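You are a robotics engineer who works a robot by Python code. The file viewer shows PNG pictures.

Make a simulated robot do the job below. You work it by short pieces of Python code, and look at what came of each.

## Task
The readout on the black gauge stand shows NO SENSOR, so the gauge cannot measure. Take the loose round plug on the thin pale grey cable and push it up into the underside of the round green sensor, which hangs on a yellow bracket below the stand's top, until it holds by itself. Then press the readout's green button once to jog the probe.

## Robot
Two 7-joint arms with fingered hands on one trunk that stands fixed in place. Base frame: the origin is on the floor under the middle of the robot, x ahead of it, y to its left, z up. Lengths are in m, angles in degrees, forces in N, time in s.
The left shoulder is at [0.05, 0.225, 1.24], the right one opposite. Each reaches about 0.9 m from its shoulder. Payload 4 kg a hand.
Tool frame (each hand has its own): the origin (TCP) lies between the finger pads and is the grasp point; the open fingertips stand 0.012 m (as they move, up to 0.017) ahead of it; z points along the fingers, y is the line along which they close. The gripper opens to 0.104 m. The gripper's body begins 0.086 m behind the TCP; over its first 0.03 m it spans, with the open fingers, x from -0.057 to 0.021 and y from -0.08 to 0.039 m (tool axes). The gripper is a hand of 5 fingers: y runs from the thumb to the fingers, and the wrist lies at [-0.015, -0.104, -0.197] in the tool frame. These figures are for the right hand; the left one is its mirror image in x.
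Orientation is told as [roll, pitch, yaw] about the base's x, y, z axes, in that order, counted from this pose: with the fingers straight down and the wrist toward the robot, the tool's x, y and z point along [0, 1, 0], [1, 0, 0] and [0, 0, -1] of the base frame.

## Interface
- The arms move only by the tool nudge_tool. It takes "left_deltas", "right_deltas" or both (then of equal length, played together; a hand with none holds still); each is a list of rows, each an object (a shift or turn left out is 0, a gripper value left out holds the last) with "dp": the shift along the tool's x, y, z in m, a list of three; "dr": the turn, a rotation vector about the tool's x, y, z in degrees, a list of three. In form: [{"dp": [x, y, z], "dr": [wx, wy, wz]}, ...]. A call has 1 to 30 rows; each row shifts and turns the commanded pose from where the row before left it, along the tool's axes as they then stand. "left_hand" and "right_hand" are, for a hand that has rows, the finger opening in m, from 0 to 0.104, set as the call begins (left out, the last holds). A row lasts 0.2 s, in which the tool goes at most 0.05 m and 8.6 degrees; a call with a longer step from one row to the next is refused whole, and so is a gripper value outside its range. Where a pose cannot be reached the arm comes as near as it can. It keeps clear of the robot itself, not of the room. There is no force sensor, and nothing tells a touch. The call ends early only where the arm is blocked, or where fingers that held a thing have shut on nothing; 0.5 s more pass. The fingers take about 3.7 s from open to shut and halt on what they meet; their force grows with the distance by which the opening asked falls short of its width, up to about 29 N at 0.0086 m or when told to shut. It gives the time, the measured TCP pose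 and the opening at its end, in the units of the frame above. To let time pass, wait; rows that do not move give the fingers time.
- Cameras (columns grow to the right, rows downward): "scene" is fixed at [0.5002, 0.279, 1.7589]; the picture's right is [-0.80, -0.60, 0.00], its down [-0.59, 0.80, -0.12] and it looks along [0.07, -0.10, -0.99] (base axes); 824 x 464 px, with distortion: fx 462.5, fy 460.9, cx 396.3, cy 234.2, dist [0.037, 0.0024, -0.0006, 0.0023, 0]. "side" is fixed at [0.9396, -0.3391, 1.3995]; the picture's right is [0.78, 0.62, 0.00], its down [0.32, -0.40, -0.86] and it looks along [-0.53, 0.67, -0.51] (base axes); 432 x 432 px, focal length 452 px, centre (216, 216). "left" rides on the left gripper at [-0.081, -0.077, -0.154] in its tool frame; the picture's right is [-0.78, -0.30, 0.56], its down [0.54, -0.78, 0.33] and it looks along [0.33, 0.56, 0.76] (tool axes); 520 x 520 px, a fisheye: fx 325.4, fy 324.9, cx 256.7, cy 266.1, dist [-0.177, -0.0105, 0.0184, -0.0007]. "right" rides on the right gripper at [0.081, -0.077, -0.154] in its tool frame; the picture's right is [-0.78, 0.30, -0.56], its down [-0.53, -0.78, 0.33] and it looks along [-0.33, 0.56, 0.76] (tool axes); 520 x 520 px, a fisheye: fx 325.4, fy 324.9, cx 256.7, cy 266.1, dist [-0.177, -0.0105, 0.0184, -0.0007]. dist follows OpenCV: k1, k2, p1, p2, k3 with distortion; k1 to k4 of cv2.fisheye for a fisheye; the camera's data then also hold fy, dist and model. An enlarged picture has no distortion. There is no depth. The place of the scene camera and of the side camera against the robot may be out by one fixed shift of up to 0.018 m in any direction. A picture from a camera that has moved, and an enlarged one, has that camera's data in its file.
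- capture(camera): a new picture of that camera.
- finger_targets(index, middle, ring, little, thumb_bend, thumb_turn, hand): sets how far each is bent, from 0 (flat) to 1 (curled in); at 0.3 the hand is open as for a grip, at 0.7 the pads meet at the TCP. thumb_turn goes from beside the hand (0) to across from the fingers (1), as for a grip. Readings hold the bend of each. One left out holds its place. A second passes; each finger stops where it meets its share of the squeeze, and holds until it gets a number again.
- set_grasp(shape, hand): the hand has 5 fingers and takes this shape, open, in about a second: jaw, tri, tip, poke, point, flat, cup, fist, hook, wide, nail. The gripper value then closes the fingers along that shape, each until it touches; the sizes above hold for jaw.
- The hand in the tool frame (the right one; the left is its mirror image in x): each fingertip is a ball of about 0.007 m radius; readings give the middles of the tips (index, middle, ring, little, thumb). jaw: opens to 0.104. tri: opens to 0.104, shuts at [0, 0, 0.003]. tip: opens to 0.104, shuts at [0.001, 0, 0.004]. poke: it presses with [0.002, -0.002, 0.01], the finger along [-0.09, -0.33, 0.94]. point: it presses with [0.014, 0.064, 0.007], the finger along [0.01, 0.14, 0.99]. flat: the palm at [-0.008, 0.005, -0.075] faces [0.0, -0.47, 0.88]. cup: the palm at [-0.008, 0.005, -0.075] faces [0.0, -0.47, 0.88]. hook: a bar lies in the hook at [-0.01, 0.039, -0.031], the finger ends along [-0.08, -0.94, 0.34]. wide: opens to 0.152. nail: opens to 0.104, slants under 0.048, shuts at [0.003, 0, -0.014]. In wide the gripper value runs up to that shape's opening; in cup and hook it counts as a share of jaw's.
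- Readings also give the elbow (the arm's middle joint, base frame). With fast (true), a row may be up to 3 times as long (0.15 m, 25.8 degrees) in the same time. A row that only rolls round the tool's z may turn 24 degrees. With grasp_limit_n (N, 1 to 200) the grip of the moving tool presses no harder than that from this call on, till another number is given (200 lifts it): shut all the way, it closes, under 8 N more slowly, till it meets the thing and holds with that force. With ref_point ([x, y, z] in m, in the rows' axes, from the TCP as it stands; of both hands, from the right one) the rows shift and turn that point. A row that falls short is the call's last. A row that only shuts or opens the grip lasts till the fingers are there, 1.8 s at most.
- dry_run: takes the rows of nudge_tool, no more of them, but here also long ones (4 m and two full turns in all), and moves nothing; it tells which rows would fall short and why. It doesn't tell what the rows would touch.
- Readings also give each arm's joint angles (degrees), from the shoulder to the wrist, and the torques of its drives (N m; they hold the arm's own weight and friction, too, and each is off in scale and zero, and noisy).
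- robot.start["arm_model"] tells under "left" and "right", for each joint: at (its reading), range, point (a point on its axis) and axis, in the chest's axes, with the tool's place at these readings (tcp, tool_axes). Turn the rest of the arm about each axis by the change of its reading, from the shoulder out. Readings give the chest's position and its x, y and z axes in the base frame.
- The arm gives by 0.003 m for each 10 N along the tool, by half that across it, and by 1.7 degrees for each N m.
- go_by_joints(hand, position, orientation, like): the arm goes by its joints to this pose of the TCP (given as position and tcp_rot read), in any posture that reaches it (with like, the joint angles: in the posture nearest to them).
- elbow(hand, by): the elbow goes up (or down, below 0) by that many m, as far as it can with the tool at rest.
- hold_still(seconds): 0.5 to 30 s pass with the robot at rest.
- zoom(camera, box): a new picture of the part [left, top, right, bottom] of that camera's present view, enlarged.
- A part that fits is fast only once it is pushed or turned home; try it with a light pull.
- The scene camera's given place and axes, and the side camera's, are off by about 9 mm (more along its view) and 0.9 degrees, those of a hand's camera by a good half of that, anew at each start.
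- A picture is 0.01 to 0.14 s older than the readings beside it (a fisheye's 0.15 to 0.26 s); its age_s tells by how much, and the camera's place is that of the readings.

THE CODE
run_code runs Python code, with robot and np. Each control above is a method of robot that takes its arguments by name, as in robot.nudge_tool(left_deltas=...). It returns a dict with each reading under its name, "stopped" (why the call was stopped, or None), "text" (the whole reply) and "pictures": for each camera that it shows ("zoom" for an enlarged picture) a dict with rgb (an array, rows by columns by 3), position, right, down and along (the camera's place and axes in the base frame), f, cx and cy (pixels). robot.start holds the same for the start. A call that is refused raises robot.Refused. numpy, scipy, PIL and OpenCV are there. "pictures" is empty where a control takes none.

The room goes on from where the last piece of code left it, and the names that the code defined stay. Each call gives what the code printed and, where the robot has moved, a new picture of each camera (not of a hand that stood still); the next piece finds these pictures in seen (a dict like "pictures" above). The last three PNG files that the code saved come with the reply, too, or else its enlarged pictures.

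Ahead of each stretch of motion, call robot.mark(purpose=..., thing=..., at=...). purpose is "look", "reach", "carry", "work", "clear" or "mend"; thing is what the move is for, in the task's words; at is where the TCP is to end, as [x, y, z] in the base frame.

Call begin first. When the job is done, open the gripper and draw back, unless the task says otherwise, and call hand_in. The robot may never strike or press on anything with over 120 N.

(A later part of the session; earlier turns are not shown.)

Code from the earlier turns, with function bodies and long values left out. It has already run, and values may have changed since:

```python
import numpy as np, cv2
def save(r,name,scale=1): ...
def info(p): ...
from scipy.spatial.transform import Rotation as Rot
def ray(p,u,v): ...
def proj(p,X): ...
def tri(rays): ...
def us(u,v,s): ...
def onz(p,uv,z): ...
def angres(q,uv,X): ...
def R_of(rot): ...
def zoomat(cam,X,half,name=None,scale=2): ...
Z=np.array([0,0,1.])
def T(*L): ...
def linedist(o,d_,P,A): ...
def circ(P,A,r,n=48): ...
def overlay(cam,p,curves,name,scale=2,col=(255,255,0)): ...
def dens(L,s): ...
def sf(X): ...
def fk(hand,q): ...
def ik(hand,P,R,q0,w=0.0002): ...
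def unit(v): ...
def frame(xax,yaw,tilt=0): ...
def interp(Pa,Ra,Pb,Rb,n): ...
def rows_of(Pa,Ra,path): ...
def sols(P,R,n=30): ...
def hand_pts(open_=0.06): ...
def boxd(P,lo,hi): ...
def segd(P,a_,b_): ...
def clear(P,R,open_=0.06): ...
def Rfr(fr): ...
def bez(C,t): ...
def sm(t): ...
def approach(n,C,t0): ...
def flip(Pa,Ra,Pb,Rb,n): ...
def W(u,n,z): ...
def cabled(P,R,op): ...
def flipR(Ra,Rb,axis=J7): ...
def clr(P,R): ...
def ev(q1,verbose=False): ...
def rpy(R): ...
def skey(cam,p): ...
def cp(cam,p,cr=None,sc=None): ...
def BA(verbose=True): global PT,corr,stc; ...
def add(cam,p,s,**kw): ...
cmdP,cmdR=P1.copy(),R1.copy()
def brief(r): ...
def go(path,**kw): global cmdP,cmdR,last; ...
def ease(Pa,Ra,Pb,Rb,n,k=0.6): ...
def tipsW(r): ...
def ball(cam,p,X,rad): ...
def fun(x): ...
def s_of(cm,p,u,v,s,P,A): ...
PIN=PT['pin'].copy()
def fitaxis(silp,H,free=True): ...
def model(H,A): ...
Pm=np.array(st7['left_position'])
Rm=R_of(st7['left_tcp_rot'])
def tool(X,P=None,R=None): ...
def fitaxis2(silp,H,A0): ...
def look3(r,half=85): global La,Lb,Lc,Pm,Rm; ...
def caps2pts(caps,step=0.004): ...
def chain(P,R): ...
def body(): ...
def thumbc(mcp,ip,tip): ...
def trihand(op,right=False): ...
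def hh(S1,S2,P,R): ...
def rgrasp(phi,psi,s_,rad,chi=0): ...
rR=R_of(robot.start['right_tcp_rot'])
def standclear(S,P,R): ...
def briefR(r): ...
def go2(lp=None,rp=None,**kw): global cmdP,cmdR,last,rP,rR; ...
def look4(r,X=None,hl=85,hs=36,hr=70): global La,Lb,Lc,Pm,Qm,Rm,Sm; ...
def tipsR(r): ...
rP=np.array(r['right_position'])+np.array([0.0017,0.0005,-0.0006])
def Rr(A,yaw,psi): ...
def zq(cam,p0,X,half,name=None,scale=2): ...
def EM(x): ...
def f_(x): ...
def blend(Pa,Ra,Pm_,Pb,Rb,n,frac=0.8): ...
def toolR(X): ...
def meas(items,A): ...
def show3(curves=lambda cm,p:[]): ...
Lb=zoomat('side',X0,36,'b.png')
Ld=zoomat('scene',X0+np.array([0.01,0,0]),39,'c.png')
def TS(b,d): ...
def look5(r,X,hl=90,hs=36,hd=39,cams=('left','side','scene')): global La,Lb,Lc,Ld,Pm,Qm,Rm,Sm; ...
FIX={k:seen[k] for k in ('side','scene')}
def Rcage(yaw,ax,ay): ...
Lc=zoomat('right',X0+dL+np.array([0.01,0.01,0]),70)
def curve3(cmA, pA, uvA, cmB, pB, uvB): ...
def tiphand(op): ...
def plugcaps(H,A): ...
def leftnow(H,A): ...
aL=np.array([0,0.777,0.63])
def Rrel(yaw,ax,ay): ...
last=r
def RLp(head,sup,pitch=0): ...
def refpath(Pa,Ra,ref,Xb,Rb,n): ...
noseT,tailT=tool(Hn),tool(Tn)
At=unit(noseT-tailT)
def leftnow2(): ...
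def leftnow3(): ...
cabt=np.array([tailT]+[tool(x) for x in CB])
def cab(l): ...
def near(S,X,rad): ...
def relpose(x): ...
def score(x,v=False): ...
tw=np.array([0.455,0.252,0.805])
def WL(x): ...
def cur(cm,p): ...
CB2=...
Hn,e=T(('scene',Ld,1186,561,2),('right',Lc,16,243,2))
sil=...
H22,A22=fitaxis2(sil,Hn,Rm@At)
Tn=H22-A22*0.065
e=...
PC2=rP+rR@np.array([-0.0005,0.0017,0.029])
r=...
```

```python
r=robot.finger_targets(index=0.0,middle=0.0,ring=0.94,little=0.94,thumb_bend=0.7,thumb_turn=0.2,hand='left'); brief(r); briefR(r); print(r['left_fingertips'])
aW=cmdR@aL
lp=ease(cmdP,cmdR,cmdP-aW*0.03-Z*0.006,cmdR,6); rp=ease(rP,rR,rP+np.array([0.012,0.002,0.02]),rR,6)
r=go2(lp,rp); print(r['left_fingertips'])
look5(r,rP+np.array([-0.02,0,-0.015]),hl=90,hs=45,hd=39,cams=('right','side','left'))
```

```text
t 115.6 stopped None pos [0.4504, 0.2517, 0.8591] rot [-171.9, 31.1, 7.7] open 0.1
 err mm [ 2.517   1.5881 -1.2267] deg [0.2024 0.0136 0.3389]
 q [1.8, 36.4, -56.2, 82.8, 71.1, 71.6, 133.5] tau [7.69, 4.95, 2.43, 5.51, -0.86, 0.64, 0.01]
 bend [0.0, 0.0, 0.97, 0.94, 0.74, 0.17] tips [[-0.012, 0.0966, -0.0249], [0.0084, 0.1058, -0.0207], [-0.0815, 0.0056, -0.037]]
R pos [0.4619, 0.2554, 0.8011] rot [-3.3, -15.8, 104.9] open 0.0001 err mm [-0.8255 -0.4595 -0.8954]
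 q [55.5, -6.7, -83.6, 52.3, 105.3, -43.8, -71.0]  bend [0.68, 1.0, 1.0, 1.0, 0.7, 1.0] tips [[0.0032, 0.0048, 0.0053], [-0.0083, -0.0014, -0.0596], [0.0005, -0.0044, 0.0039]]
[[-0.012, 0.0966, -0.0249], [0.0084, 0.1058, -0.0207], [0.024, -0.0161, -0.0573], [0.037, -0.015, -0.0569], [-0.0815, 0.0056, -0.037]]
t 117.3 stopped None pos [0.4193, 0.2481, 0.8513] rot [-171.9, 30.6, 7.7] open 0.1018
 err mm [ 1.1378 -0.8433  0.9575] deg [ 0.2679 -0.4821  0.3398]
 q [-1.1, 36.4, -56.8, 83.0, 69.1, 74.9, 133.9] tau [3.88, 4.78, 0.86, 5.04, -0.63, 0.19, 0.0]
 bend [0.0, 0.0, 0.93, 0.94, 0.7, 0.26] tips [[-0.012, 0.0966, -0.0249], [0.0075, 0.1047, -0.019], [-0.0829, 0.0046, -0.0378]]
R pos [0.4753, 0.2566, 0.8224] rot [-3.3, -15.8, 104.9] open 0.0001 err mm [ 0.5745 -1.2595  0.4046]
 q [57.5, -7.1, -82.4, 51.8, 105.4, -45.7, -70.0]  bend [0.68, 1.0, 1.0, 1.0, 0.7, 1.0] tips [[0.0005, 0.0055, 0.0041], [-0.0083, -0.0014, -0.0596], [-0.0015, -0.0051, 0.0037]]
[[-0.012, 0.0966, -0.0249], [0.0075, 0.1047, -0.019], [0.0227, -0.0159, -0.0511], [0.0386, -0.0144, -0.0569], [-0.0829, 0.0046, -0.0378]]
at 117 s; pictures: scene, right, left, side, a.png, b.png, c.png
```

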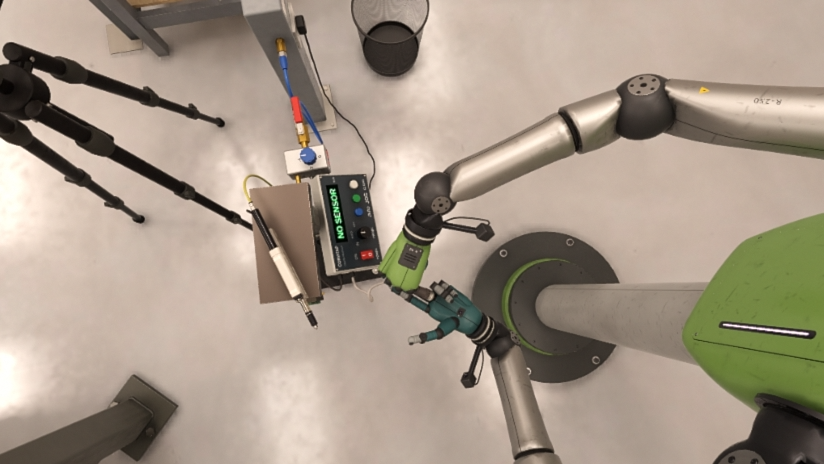

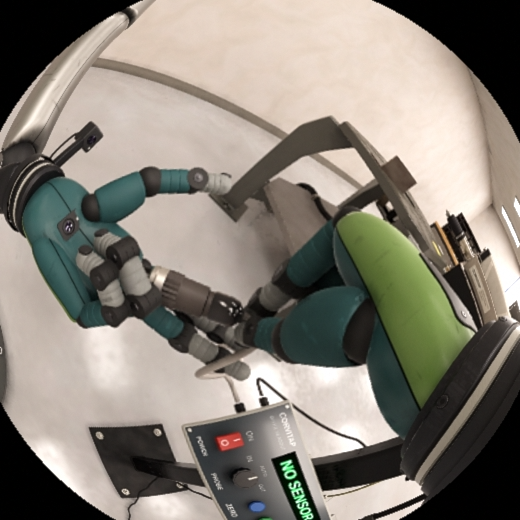

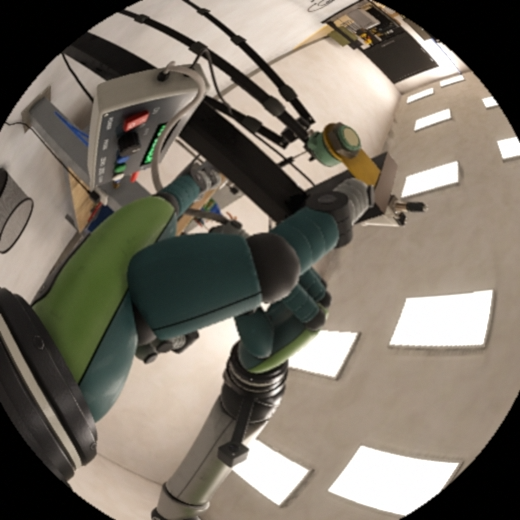

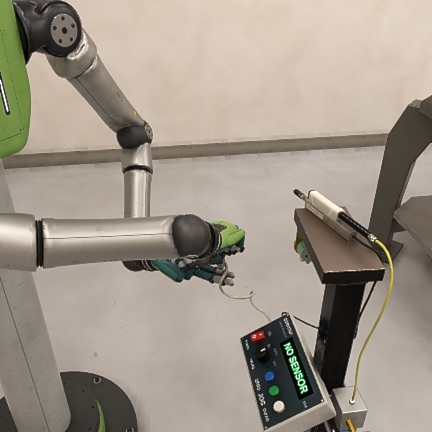

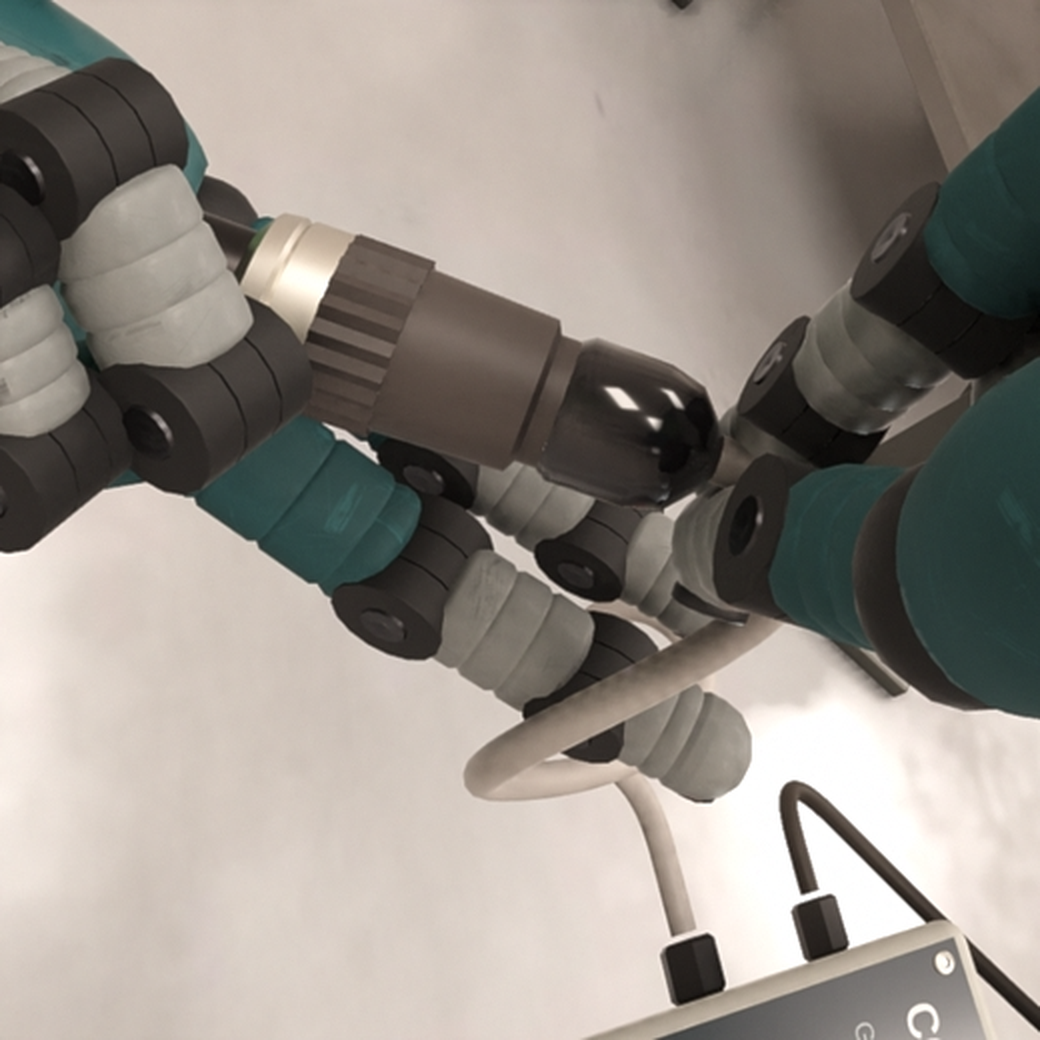

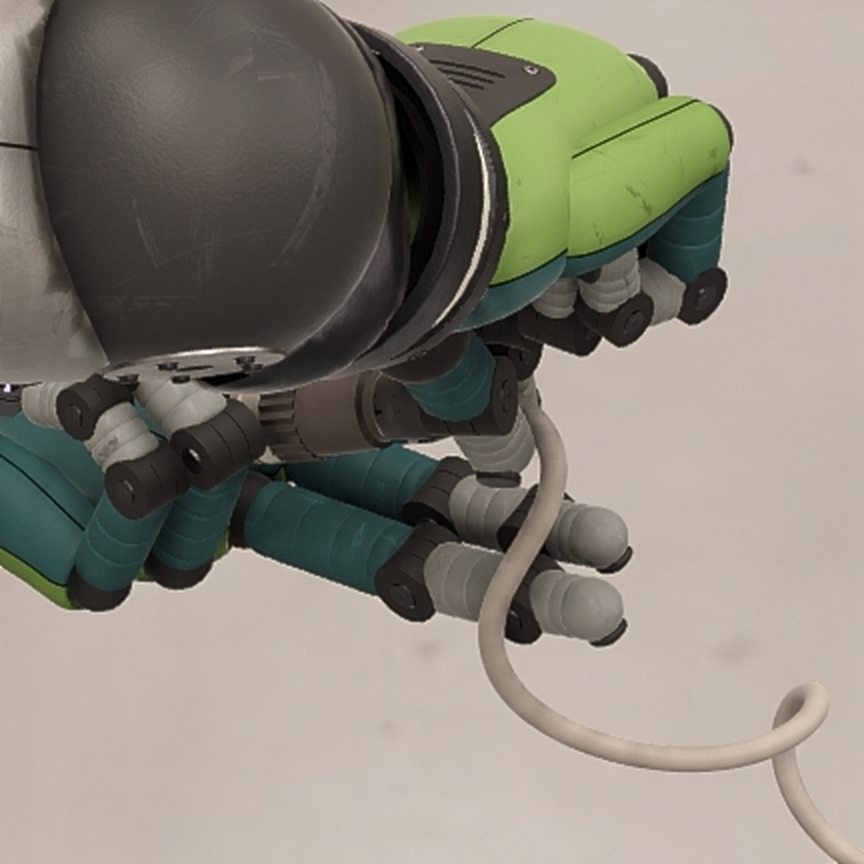

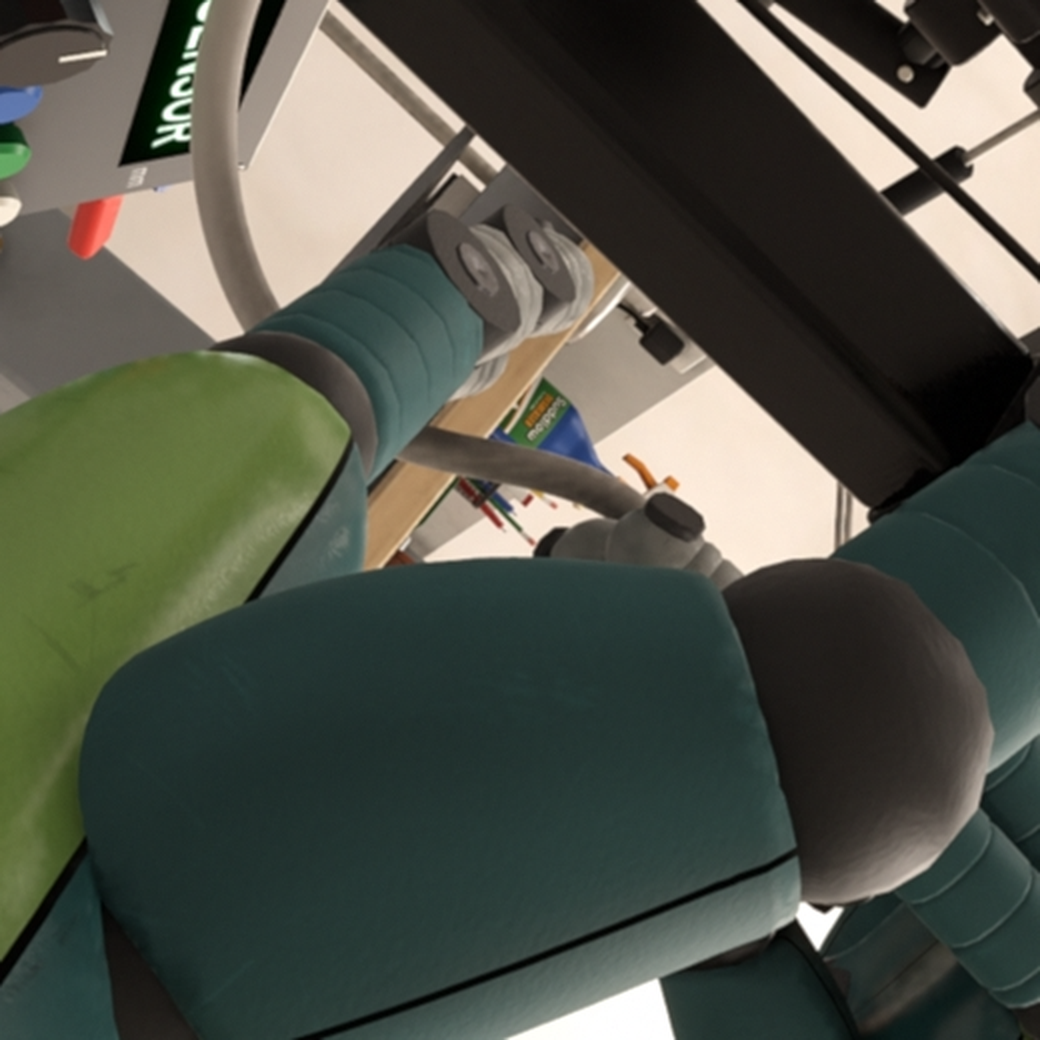

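```python
lp=ease(cmdP,cmdR,cmdP+np.array([-0.055,0.0,-0.03]),cmdR,9); rp=ease(rP,rR,rP+np.array([0.02,0.0,0.02]),rR,9)
d=robot.dry_run(left_deltas=rows_of(cmdP,cmdR,lp),right_deltas=rows_of(rP,rR,rp)); print(d['text'][:200])
if d['text'].startswith('every'):
    r=go2(lp,rp)
    look5(r,rP+np.array([-0.02,0,-0.025]),hl=80,hs=50,hd=39,cams=('right','side','left'))
```

```text
every row is in reach
left fingertips at the last pose, as now bent (base frame): [[0.431, 0.273, 0.751], [0.443, 0.254, 0.749], [0.325, 0.228, 0.782], [0.323, 0.214, 0.775], [0.343, 0.334, 0.796]]
ri
t 119.6 stopped None pos [0.3638, 0.2495, 0.8194] rot [-172.2, 31.2, 7.3] open 0.1022
 err mm [ 0.6378  0.5567 -0.9425] deg [-0.065   0.0796  0.0939]
 q [-5.5, 35.8, -59.6, 79.5, 66.4, 81.5, 136.4] tau [3.9, 5.88, 1.76, 4.79, -0.44, 0.83, -0.11]
 bend [0.0, 0.0, 0.94, 0.94, 0.71, 0.27] tips [[-0.012, 0.0966, -0.0249], [0.0099, 0.1059, -0.019], [-0.0829, 0.0046, -0.0378]]
R pos [0.496, 0.2581, 0.8412] rot [-3.4, -15.8, 105.1] open 0.0001 err mm [ 1.2745  0.2405 -0.7954]
 q [61.0, -8.6, -83.0, 47.8, 110.2, -47.5, -72.4]  bend [0.68, 1.0, 1.0, 1.0, 0.32, 1.0] tips [[0.0021, 0.0043, 0.0042], [-0.0083, -0.0014, -0.0596], [-0.0002, -0.0052, 0.0052]]
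at 120 s; pictures: scene, right, left, side, a.png, b.png, c.png
```

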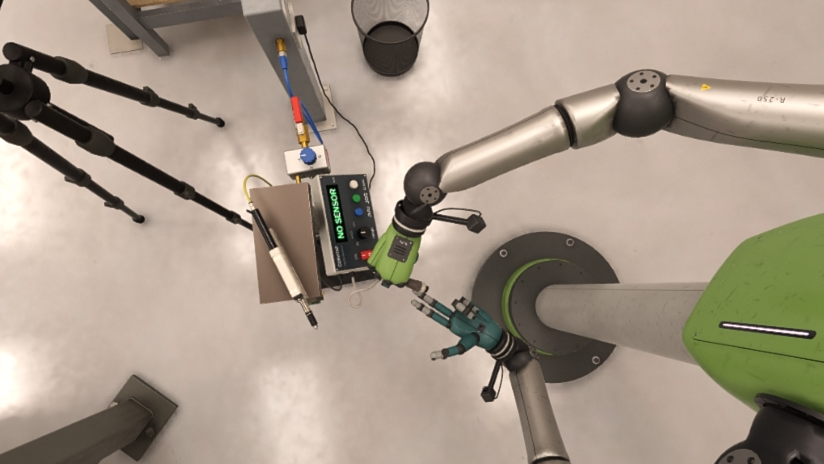

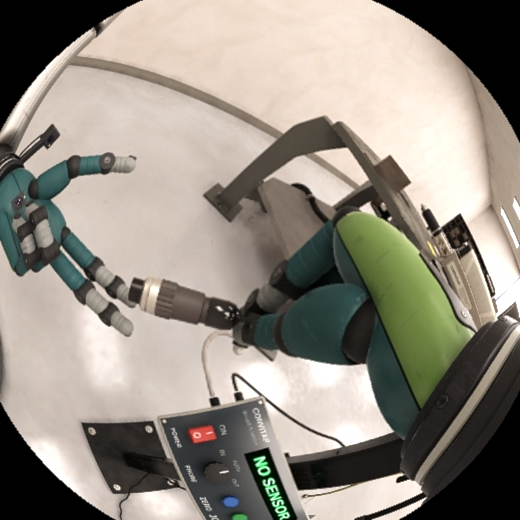

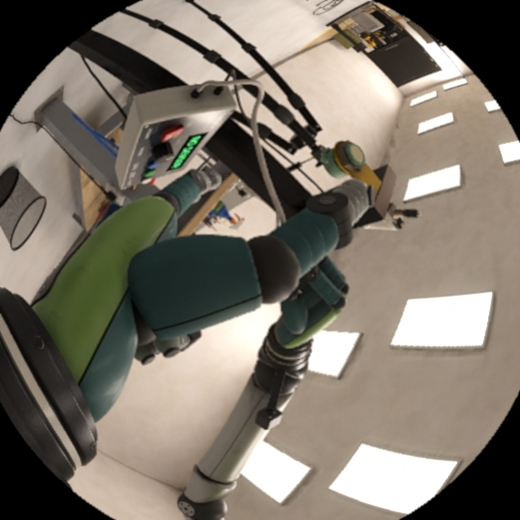

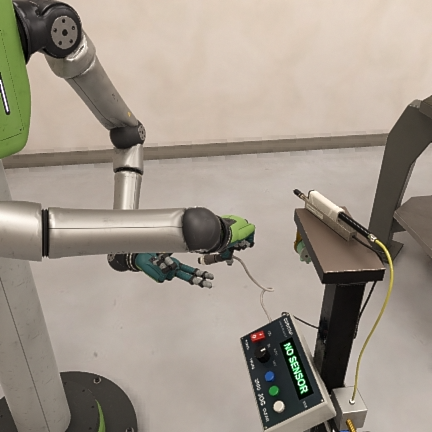

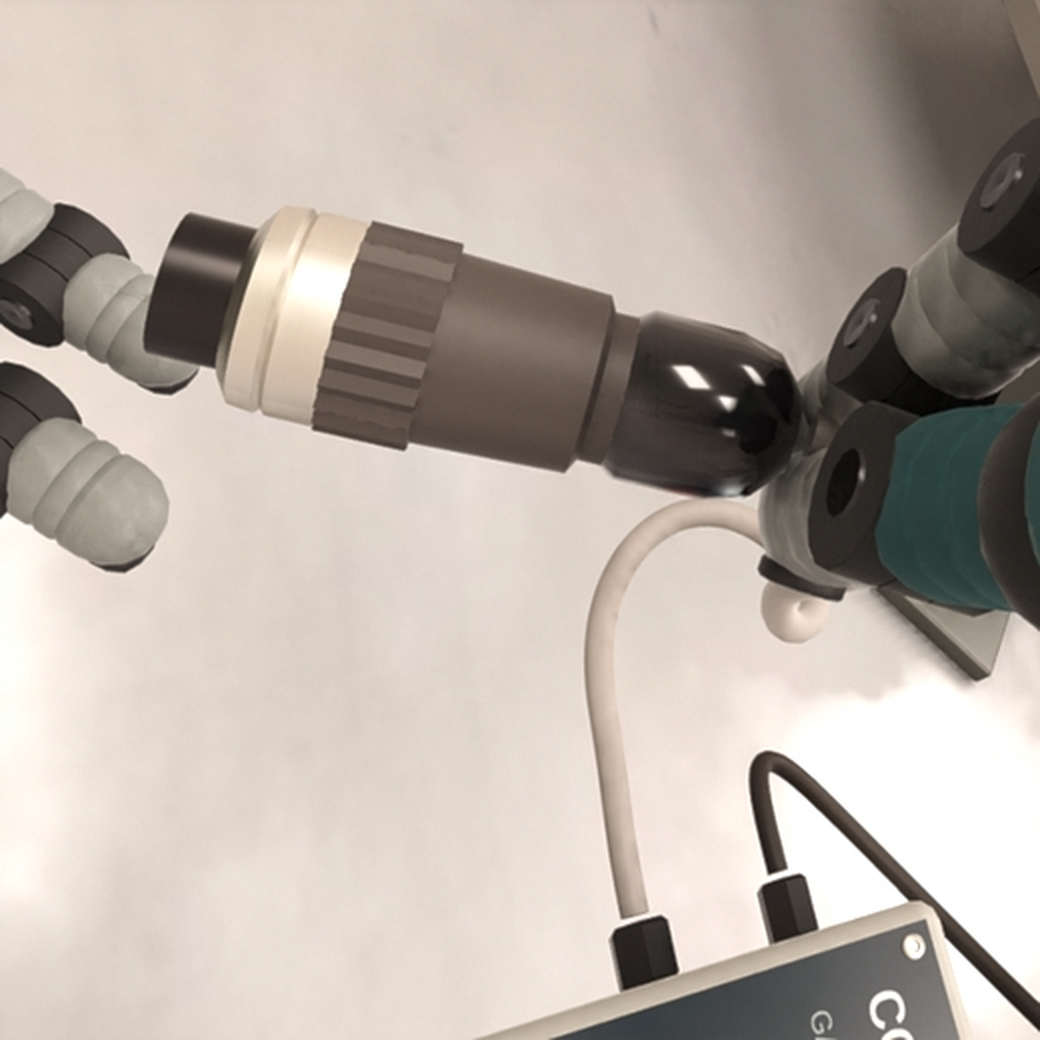

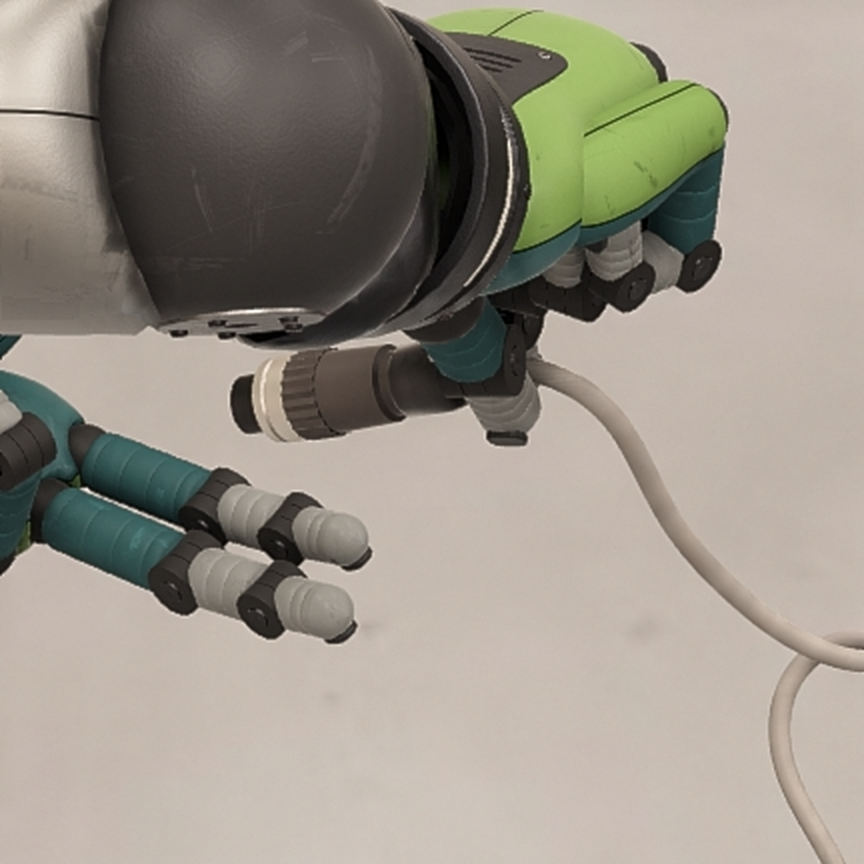

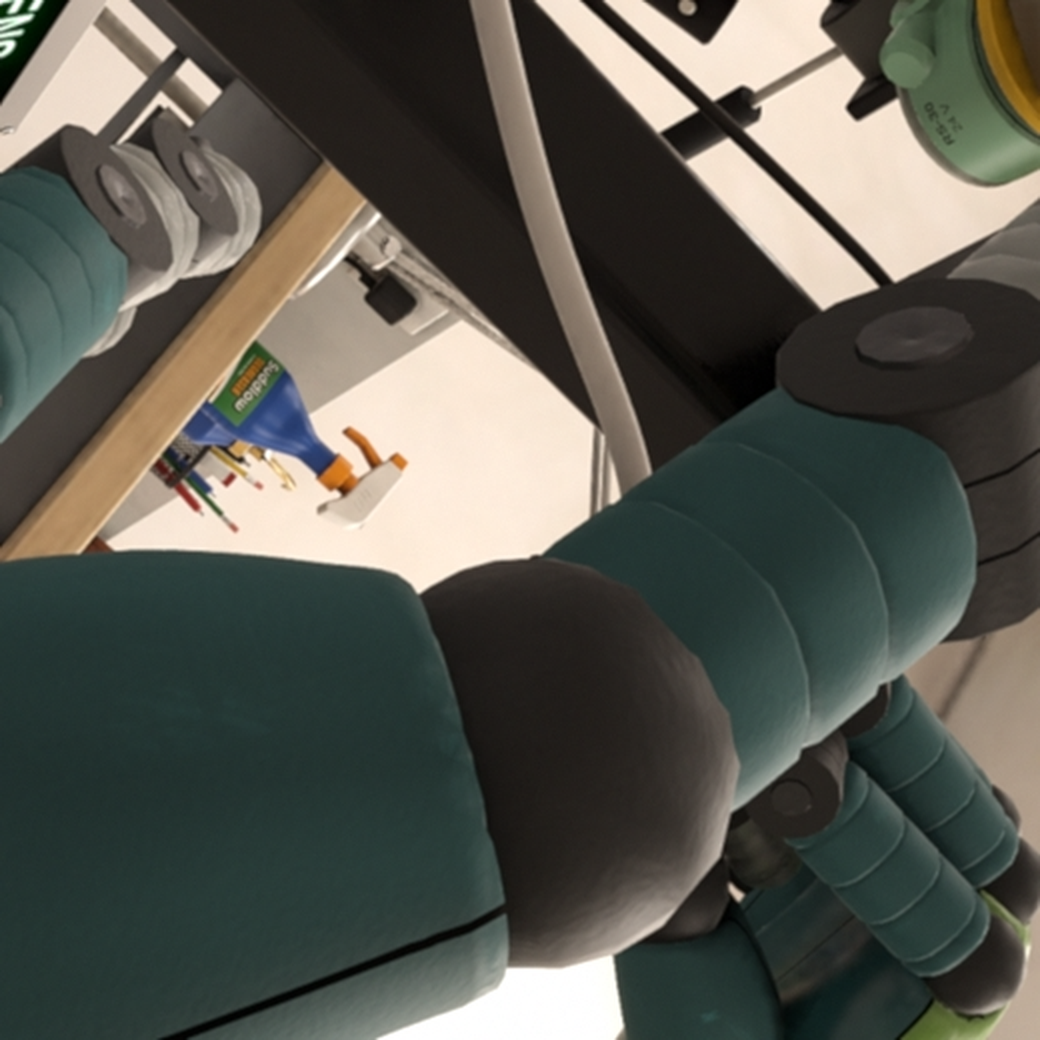

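```python
st23=last
Ld=zq('scene',FIX['scene'],rP+np.array([-0.03,0,-0.01]),39,'c.png')
Hn,e=T(('side',Lb,243,406,2),('right',Lc,168,281,2)); print('nose',Hn,toolR(Hn)*1000,e)
sil=[('side',Lb,360,346,2,'b'),('side',Lb,370,428,2,'b'),('side',Lb,280,354,2,'c'),('side',Lb,288,441,2,'c'),('side',Lb,430,413,2,'o'),
('right',Lc,220,219,2,'n'),('right',Lc,185,359,2,'n'),('right',Lc,345,217,2,'c'),('right',Lc,290,419,2,'c'),('right',Lc,560,281,2,'b'),('right',Lc,520,463,2,'b'),('right',Lc,700,320,2,'o'),('right',Lc,660,490,2,'o')]
H23,A23=fitaxis2(sil,Hn,unit(Hn-Qm)); print(H23,A23,toolR(H23)*1000,Sm.T@A23,toolR(H23-A23*0.065)*1000)
Lb2=zq('side',FIX['side'],Qm,36,'b.png'); Lc2=zoomat('right',Qm,40); p2=dict(Lc2); p2['rgb']=np.uint8(255*(Lc2['rgb']/255.)**0.6); save(p2,'a.png',2)
```

```text
nose [0.4293 0.239  0.8136] [70.859  -8.5531 22.1284] [0.0007 0.0007]
[ 0.14  0.39  0.71 -0.82  0.17 -0.17  0.26 -0.17  0.16  0.01 -0.    0.64  0.19 -0.06  0.29]
[0.4293 0.2387 0.8137] [-0.8625 -0.2722 -0.4267] [70.8803 -8.7982 21.9654] [ 0.9257 -0.1528  0.3459] [10.7072  1.1356 -0.5182]
at 120 s; pictures: c.png, b.png, a.png
```

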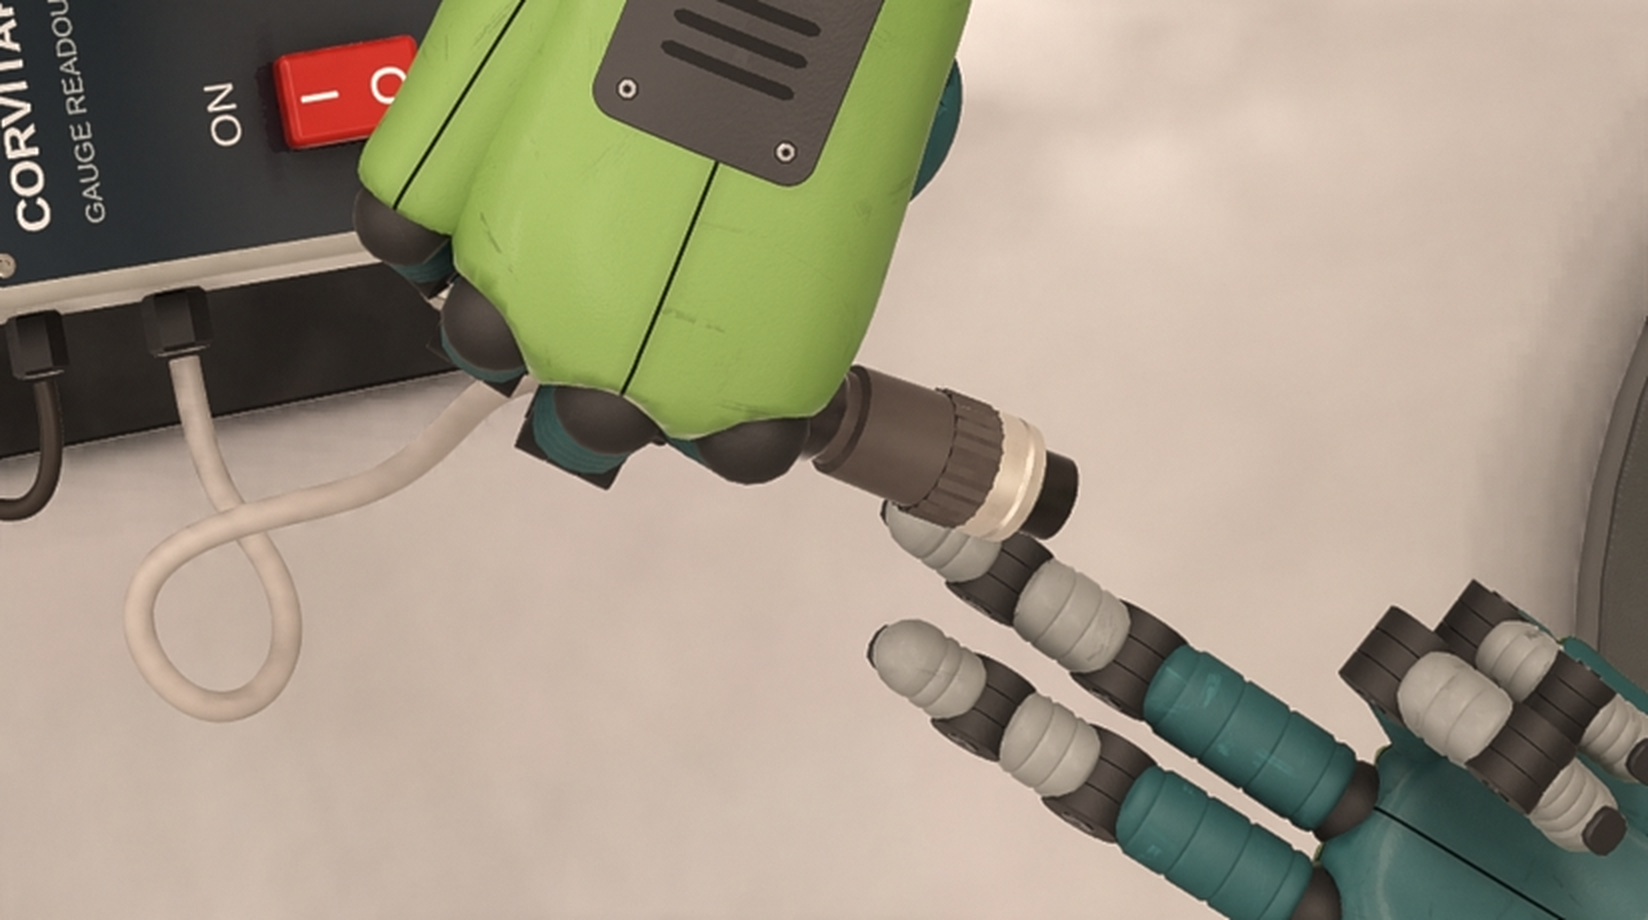

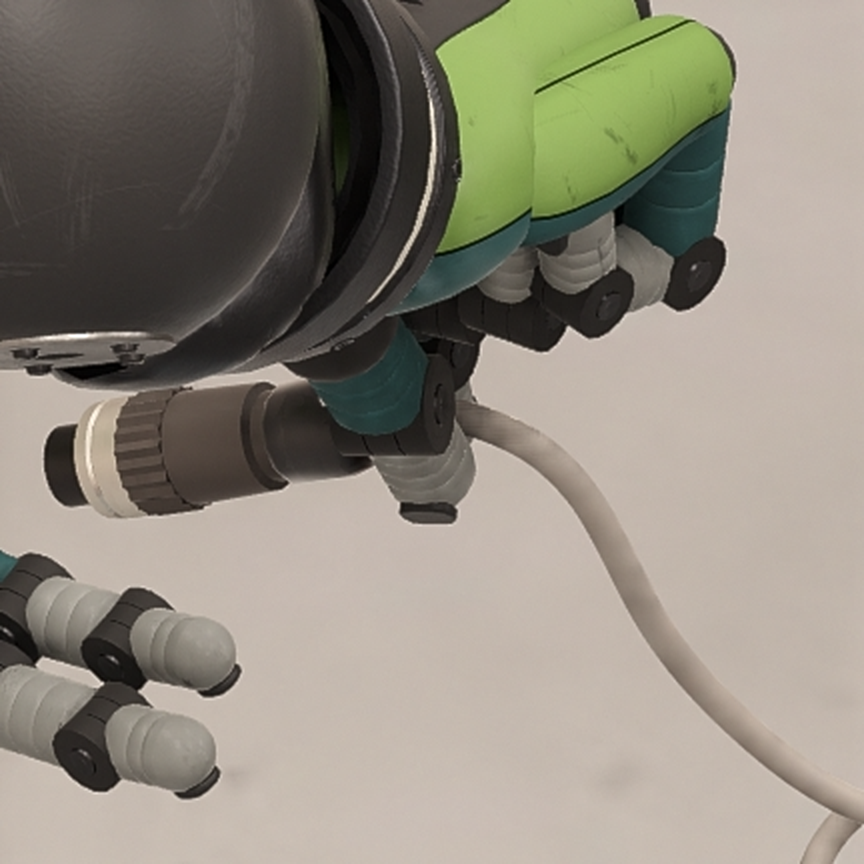

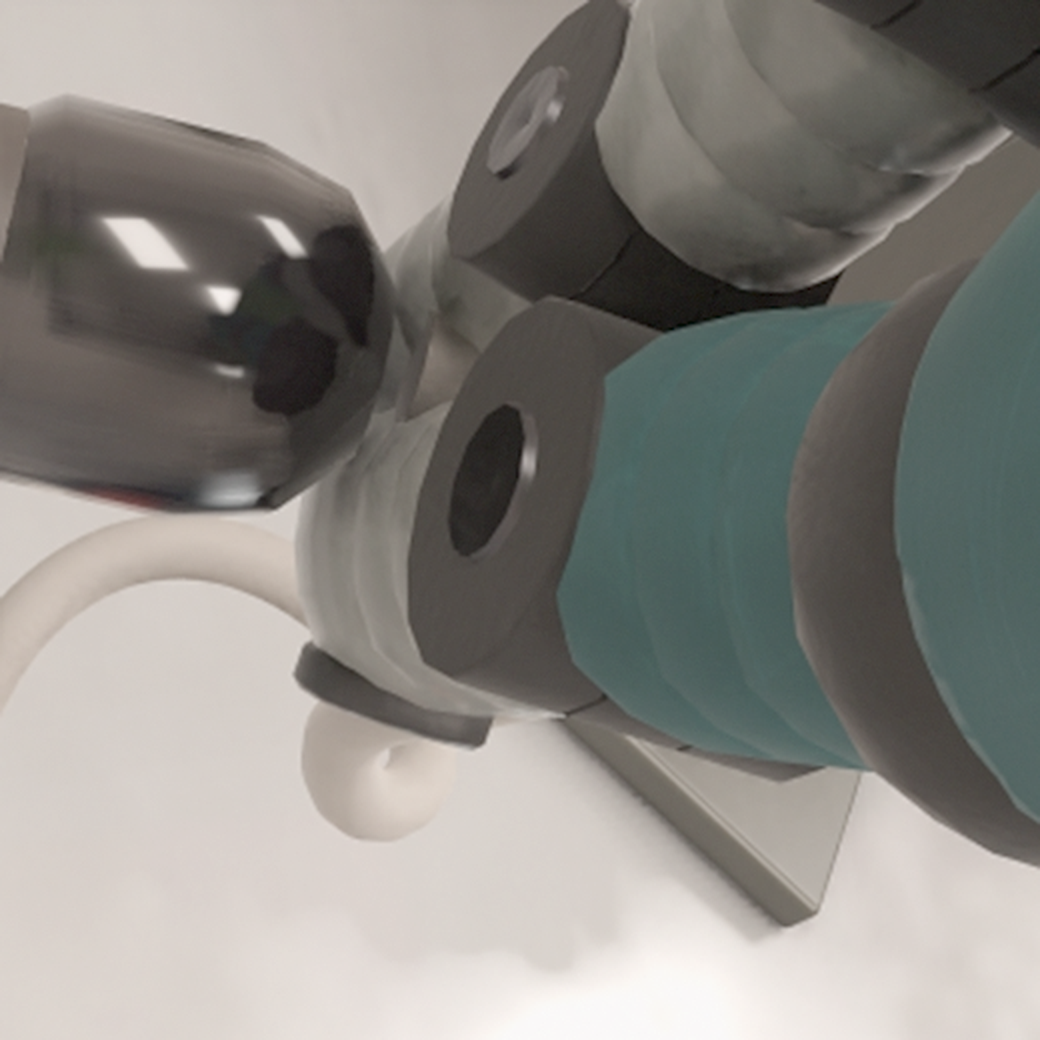

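```python
def RLg(A,th):
    x=-unit(A); z0=unit(np.cross(x,Z)); y0=np.cross(z0,x); z=z0*np.cos(np.radians(th))-y0*np.sin(np.radians(th))
    return np.stack([x,np.cross(z,x),z],1)
SG=0.031; ZG=0.0036
qL=np.array(last['left_joint angles'])
SRw=tiphand(-0.002); SRw[:,:3]=Qm+SRw[:,:3]@Sm.T
for th in (10,20,30,45):
    R=RLg(A23,th); P=H23-A23*SG-R[:,2]*ZG
    print(th,R[:,2].round(2),'clear',round(hh(SRw,trihand(0.04),P,R)[0],3),'rot to ins',np.degrees(Rot.from_matrix(frame(-Z,-12)@R.T).magnitude()).round())
    for s0 in ([10,30,-10,70,100,-80,-50],[10,30,-10,70,-80,80,130],[10,30,-10,70,-80,80,-150]):
        q,e=ik('left',P,R,np.array(s0,float)); print('   ',q.round(0),round(e,4))
for yaw in (-12,-25,-35):
    Pi=PIN-Z*(SG+0.004)-frame(-Z,yaw)[:,2]*ZG
    for s0 in ([13,30,-41,66,102,51,39],[13,30,-41,66,-78,-51,-141]):
        q,e=ik('left',Pi,frame(-Z,yaw),np.array(s0,float)); print(yaw,q.round(0),round(e,4),standclear(trihand(0.014),Pi+Z*0.01,frame(-Z,yaw)))
```

```text
10 [ 0.37 -0.92 -0.16] clear 0.015 rot to ins 128.0
    [  18.   21.    7.   41.  125. -115. -137.] 0.0003
    [ 18.  21.   7.  41. -55. 115.  43.] 0.0003
    [  37.   42.  -84.   41. -164. -105. -165.] 0.0005
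20 [ 0.42 -0.85 -0.31] clear 0.013 rot to ins 132.0
    [  10.   20.   13.   57.  119. -106. -130.] 0.0002
    [ 10.  20.  13.  57. -61. 106.  50.] 0.0002
    [  39.   51.  -88.   57. -164.  -89. -168.] 0.0004
30 [ 0.46 -0.76 -0.45] clear 0.011 rot to ins 136.0
    [   4.   21.   13.   70.  115.  -96. -125.] 0.0001
    [  4.  21.  13.  70. -65.  96.  55.] 0.0001
    [  41.   58.  -91.   70. -164.  -74. -169.] 0.0004
45 [ 0.5  -0.58 -0.64] clear 0.005 rot to ins 142.0
    [  -2.   24.   12.   86.  107.  -81. -116.] 0.0001
    [ -2.  24.  12.  86. -73.  81.  64.] 0.0001
    [  48.   67.  -96.   86. -164.  -52. -169.] 0.0005
-12 [ 13.  31. -41.  67. 102.  52.  37.] 0.0 {'top': 0.103, 'probe': 0.119, 'readout': 0.071, 'knob': 0.154, 'col': 0.09, 'sensor': 0.013}
-12 [  13.   31.  -41.   67.  -78.  -52. -143.] 0.0 {'top': 0.103, 'probe': 0.119, 'readout': 0.071, 'knob': 0.154, 'col': 0.09, 'sensor': 0.013}
-25 [ 15.  38. -47.  66.  93.  44.  52.] 0.0001 {'top': 0.103, 'probe': 0.107, 'readout': 0.076, 'knob': 0.157, 'col': 0.094, 'sensor': 0.014}
-25 [  15.   38.  -47.   66.  -87.  -44. -128.] 0.0001 {'top': 0.103, 'probe': 0.107, 'readout': 0.076, 'knob': 0.157, 'col': 0.094, 'sensor': 0.014}
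-35 [ 19.  42. -56.  62.  83.  42.  68.] 0.0001 {'top': 0.103, 'probe': 0.098, 'readout': 0.079, 'knob': 0.158, 'col': 0.096, 'sensor': 0.015}
-35 [  20.   42.  -56.   62.  -98.  -42. -112.] 0.0001 {'top': 0.103, 'probe': 0.098, 'readout': 0.079, 'knob': 0.158, 'col': 0.096, 'sensor': 0.015}
at 120 s; pictures: none, as the robot has not moved
```

```python
RLG=RLg(A23,30); PLG=H23-A23*SG-RLG[:,2]*ZG
RI=frame(-Z,-15); PI=PIN-Z*(SG+0.008)-RI[:,2]*ZG
qg,_=ik('left',PLG,RLG,np.array([4,21,13,70,-65,96,55.])); qi,_=ik('left',PI,RI,np.array([13,31,-41,67,102,52,37.]))
print('joint path grasp->ins')
for t in np.linspace(0,1,6):
    P,R,_=fk('left',qg+(qi-qg)*t); print(P.round(2),'nose',(-R[:,0]).round(2),'long',(R@aL).round(2))
print('geodesic')
q=qg
for P,R in ease(PLG,RLG,PI,RI,12,0):
    q,e=ik('left',P,R,q); print(q.round(0),round(e,3),'nose',(-R[:,0]).round(2),'long',(R@aL).round(2))
print('joint path now->grasp')
for t in np.linspace(0,1,6):
    P,R,_=fk('left',qL+(qg-qL)*t); print(P.round(2),'-x',(-R[:,0]).round(2),'long',(R@aL).round(2))
print('geodesic',np.degrees(Rot.from_matrix(RLG@cmdR.T).magnitude()))
q=qL
for P,R in ease(cmdP,cmdR,PLG-RLG[:,2]*0.07,RLG,12,0):
    q,e=ik('left',P,R,q); print(q.round(0),round(e,3),'-x',(-R[:,0]).round(2),'long',(R@aL).round(2))
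```

```text
joint path grasp->ins
[0.45 0.25 0.83] nose [-0.86 -0.27 -0.43] long [ 0.14 -0.94  0.32]
[0.49 0.24 0.92] nose [-0.79 -0.53 -0.3 ] long [ 0.18 -0.67  0.72]
[0.53 0.27 0.98] nose [-0.73 -0.68  0.06] long [ 0.32 -0.26  0.91]
[0.58 0.31 0.97] nose [-0.61 -0.61  0.5 ] long [0.53 0.16 0.83]
[0.61 0.35 0.9 ] nose [-0.35 -0.36  0.86] long [0.73 0.47 0.49]
[0.62 0.36 0.79] nose [ 0. -0.  1.] long [ 0.81  0.59 -0.  ]
geodesic
[  7.  19.  15.  62. -60.  96.  58.] 0.0 nose [-0.87 -0.4  -0.3 ] long [ 0.24 -0.86  0.45]
[  8.  17.  17.  56. -56.  95.  61.] 0.0 nose [-0.85 -0.5  -0.15] long [ 0.35 -0.76  0.55]
[ 10.  15.  20.  50. -52.  94.  65.] 0.0 nose [-0.82 -0.58  0.  ] long [ 0.45 -0.63  0.63]
[ 11.  13.  22.  46. -49.  91.  69.] 0.0 nose [-0.76 -0.63  0.17] long [ 0.55 -0.49  0.67]
[ 11.  11.  25.  44. -45.  87.  73.] 0.0 nose [-0.69 -0.65  0.33] long [ 0.64 -0.34  0.69]
[ 11.   8.  27.  44. -42.  81.  78.] 0.0 nose [-0.6  -0.63  0.49] long [ 0.72 -0.18  0.67]
[ 11.   5.  29.  46. -39.  74.  83.] 0.0 nose [-0.51 -0.59  0.63] long [ 0.79 -0.02  0.62]
[ 10.   2.  31.  49. -37.  65.  88.] 0.0 nose [-0.4  -0.51  0.76] long [0.83 0.14 0.54]
[  9.  -1.  33.  53. -36.  56.  93.] 0.0 nose [-0.3  -0.42  0.86] long [0.86 0.28 0.43]
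[  9.  -4.  34.  58. -34.  45.  98.] 0.0 nose [-0.19 -0.29  0.94] long [0.86 0.41 0.3 ]
[  9.  -7.  34.  62. -33.  33. 102.] 0.0 nose [-0.09 -0.15  0.98] long [0.85 0.51 0.16]
[ 10. -10.  34.  66. -32.  21. 106.] 0.0 nose [-0. -0.  1.] long [0.81 0.59 0.  ]
joint path now->grasp
[0.36 0.25 0.82] -x [-0.05  0.99  0.12] long [0.99 0.04 0.13]
[0.38 0.22 0.91] -x [-0.29  0.83  0.47] long [ 0.82 -0.03  0.57]
[0.38 0.19 0.94] -x [-0.67  0.48  0.56] long [ 0.53 -0.21  0.82]
[0.39 0.18 0.93] -x [-0.94  0.08  0.34] long [ 0.26 -0.48  0.84]
[0.42 0.2  0.89] -x [-0.98 -0.21 -0.06] long [ 0.12 -0.75  0.65]
[0.45 0.25 0.83] -x [-0.86 -0.27 -0.43] long [ 0.14 -0.94  0.32]
geodesic 177.40942668179824
[ -2.  33. -59.  70.  60.  88. 132.] 0.0 -x [-0.16  0.94  0.29] long [0.95 0.07 0.29]
[  2.  30. -58.  60.  54.  95. 126.] 0.0 -x [-0.28  0.86  0.43] long [0.89 0.06 0.45]
[  6.  28. -57.  50.  49. 102. 121.] 0.0 -x [-0.41  0.74  0.53] long [0.81 0.03 0.59]
[ 11.  27. -57.  41.  43. 109. 114.] 0.0 -x [-0.55  0.6   0.59] long [ 0.71 -0.04  0.71]
[ 15.  27. -58.  34.  38. 114. 105.] 0.0 -x [-0.68  0.44  0.59] long [ 0.6  -0.14  0.79]
[ 14.  25. -33.  31.  11. 115. 101.] 0.002 -x [-0.79  0.27  0.54] long [ 0.48 -0.26  0.84]
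[ 14.  27. -28.  33.   1. 115.  90.] 0.009 -x [-0.89  0.11  0.45] long [ 0.38 -0.39  0.84]
[ 14.  31. -28.  37.  -6. 113.  79.] 0.0 -x [-0.95 -0.03  0.32] long [ 0.28 -0.53  0.8 ]
[ 12.  36. -26.  46. -12. 107.  67.] 0.0 -x [-0.98 -0.14  0.15] long [ 0.21 -0.66  0.73]
[  9.  41. -24.  55. -17. 100.  58.] 0.0 -x [-0.97 -0.23 -0.04] long [ 0.16 -0.77  0.62]
[  5.  46. -20.  65. -22.  91.  48.] 0.0 -x [-0.93 -0.27 -0.23] long [ 0.13 -0.87  0.48]
[ -1.  50. -16.  75. -26.  81.  40.] 0.0 -x [-0.86 -0.27 -0.43] long [ 0.14 -0.94  0.32]
at 120 s; pictures: none, as the robot has not moved
```

```python
def hps(R):
    a=R@unit(aL); h=np.degrees(np.arctan2(a[1],a[0])); p=np.degrees(np.arcsin(a[2]))
    rv=Rot.from_matrix(R@RLp(h,0,p).T).as_rotvec(); return np.array([h,-np.degrees(rv@a),p])
def hpath(C,Ra,Rb,n,k=0.35,ramp=3):
    a,b=hps(Ra),hps(Rb); w=np.minimum(1,np.minimum(np.arange(1,n+1),np.arange(n,0,-1))/ramp); ts=np.cumsum(w)/w.sum()
    return [(bez(C,t),RLp(*(a+(b-a)*t))) for t in ts]
print(hps(cmdR),hps(RLG),hps(RI))
Ppre=PLG-RLG[:,2]*0.06
lp=hpath([cmdP,[0.33,0.31,0.83],Ppre-RLG[:,2]*0.04,Ppre],cmdR,RLG,30)
print(max(np.linalg.norm(x['dr']) for x in rows_of(cmdP,cmdR,lp)))
SO=np.vstack([SRw,caps2pts(plugcaps(H23,A23)+[(H23,H23-A23*0.007,.0072,.0072)])])
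q=qL
for P,R in lp[::2]:
    q,e=ik('left',P,R,q); print(round(hh(SO,trihand(0.08),P,R)[0],3),min(standclear(trihand(0.08),P,R).values()),q.round(0),round(e,3))
d=robot.dry_run(left_deltas=rows_of(cmdP,cmdR,lp)); print(d['text'])
d=robot.dry_run(left_deltas=rows_of(cmdP,cmdR,lp[1::2]+[(PLG,RLG)]+hpath([PLG,[0.48,0.29,0.80],PI+np.array([-0.04,-0.03,-0.025]),PI],RLG,RI,13,ramp=1))); print(d['text'])
```

```text
[ 2.2516 83.2129  7.6295] [ -81.7713 -116.8045   18.8798] [35.9645 -0.      0.    ]
7.351545373822106
0.016 0.172 [ -5.  37. -60.  79.  65.  81. 136.] 0.0
0.024 0.179 [ -5.  42. -61.  79.  61.  80. 131.] 0.0
0.032 0.188 [ -4.  47. -62.  78.  56.  78. 126.] 0.0
0.039 0.179 [ -2.  52. -62.  77.  50.  76. 120.] 0.0
0.044 0.17 [ -0.  56. -62.  77.  44.  74. 114.] 0.0
0.048 0.156 [  3.  60. -62.  76.  37.  73. 108.] 0.0
0.051 0.144 [  5.  63. -61.  76.  31.  71. 102.] 0.0
0.054 0.136 [  8.  65. -61.  76.  25.  70.  95.] 0.0
0.047 0.129 [ 10.  66. -59.  77.  19.  69.  87.] 0.0
0.041 0.118 [ 12.  67. -58.  77.  14.  68.  79.] 0.0
0.037 0.101 [ 14.  67. -56.  78.   9.  68.  70.] 0.0
0.034 0.093 [ 14.  67. -54.  78.   5.  69.  60.] 0.0
0.033 0.094 [ 14.  66. -52.  77.   1.  71.  49.] 0.0
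0.035 0.101 [ 14.  64. -50.  76.  -2.  73.  37.] 0.0
0.039 0.111 [ 14.  62. -49.  74.  -4.  76.  27.] 0.0
every row is in reach
left fingertips at the last pose, as now bent (base frame): [[0.386, 0.255, 0.937], [0.405, 0.25, 0.952], [0.427, 0.35, 0.878], [0.437, 0.359, 0.885], [0.337, 0.3, 0.841]]
every row is in reach
left fingertips at the last pose, as now bent (base frame): [[0.617, 0.463, 0.797], [0.625, 0.471, 0.775], [0.562, 0.363, 0.761], [0.557, 0.363, 0.746], [0.581, 0.377, 0.868]]
at 120 s; pictures: scene, side
```

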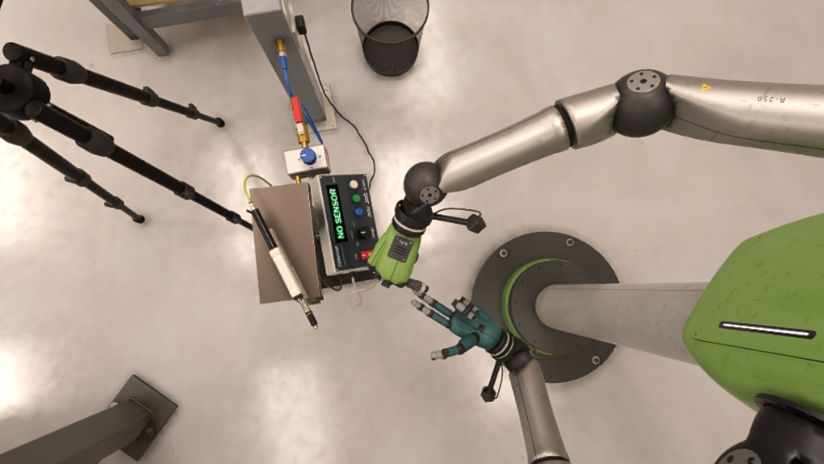

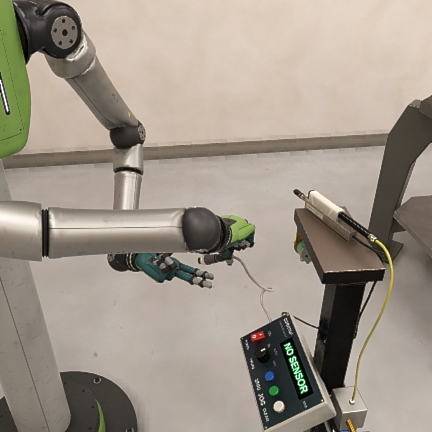

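```python
robot.mark(purpose='mend',thing='round plug',at=PLG.round(3).tolist())
r=robot.set_grasp(shape='tri',hand='left'); brief(r)
Ppre=PLG-RLG[:,2]*0.04
lp=hpath([cmdP,[0.33,0.31,0.83],Ppre-RLG[:,2]*0.06,Ppre],cmdR,RLG,27)
r=go2(lp,None,left_hand=0.042)
look5(r,H23-A23*0.03,hl=80,hs=45,hd=39,cams=('right','side','left'))
```

```text
t 120.6 stopped None pos [0.364, 0.2495, 0.8196] rot [-172.2, 31.1, 7.3] open 0.0962
 err mm [ 0.8378  0.5567 -0.7425] deg [-0.0524 -0.0196  0.0939]
 q [-5.4, 35.7, -59.6, 79.5, 66.4, 81.5, 136.4] tau [3.94, 5.95, 1.83, 4.61, -0.46, 0.84, -0.08]
 bend [0.32, 0.31, 0.95, 0.96, 0.33, 0.96] tips [[-0.0087, 0.0577, 0.004], [0.0077, 0.0576, 0.0042], [-0.0016, -0.0592, 0.0019]]
t 126.6 stopped None pos [0.4357, 0.2813, 0.8476] rot [43.7, -51.7, -109.1] open 0.0415
 err mm [-0.1004  0.9508  0.9955] deg [-0.2081 -0.1665  0.1367]
 q [15.1, 58.6, -48.3, 72.8, -6.3, 75.5, 25.9] tau [9.15, 13.51, 5.7, 2.38, 1.17, 0.78, -0.13]
 bend [0.54, 0.54, 0.95, 0.96, 0.55, 1.0] tips [[-0.0089, 0.0281, 0.0037], [0.0078, 0.0286, 0.0041], [-0.0007, -0.0284, 0.003]]
R pos [0.4958, 0.2582, 0.841] rot [-3.4, -15.8, 105.1] open 0.0001 err mm [ 1.0745  0.3405 -0.9954]
 q [61.0, -8.6, -83.0, 47.8, 110.1, -47.5, -72.3]  bend [0.68, 1.0, 1.0, 1.0, 0.7, 1.0] tips [[0.0015, 0.0045, 0.0032], [-0.0083, -0.0014, -0.0596], [-0.0008, -0.0046, 0.0037]]
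at 127 s; pictures: scene, left, side, a.png, b.png, c.png
```

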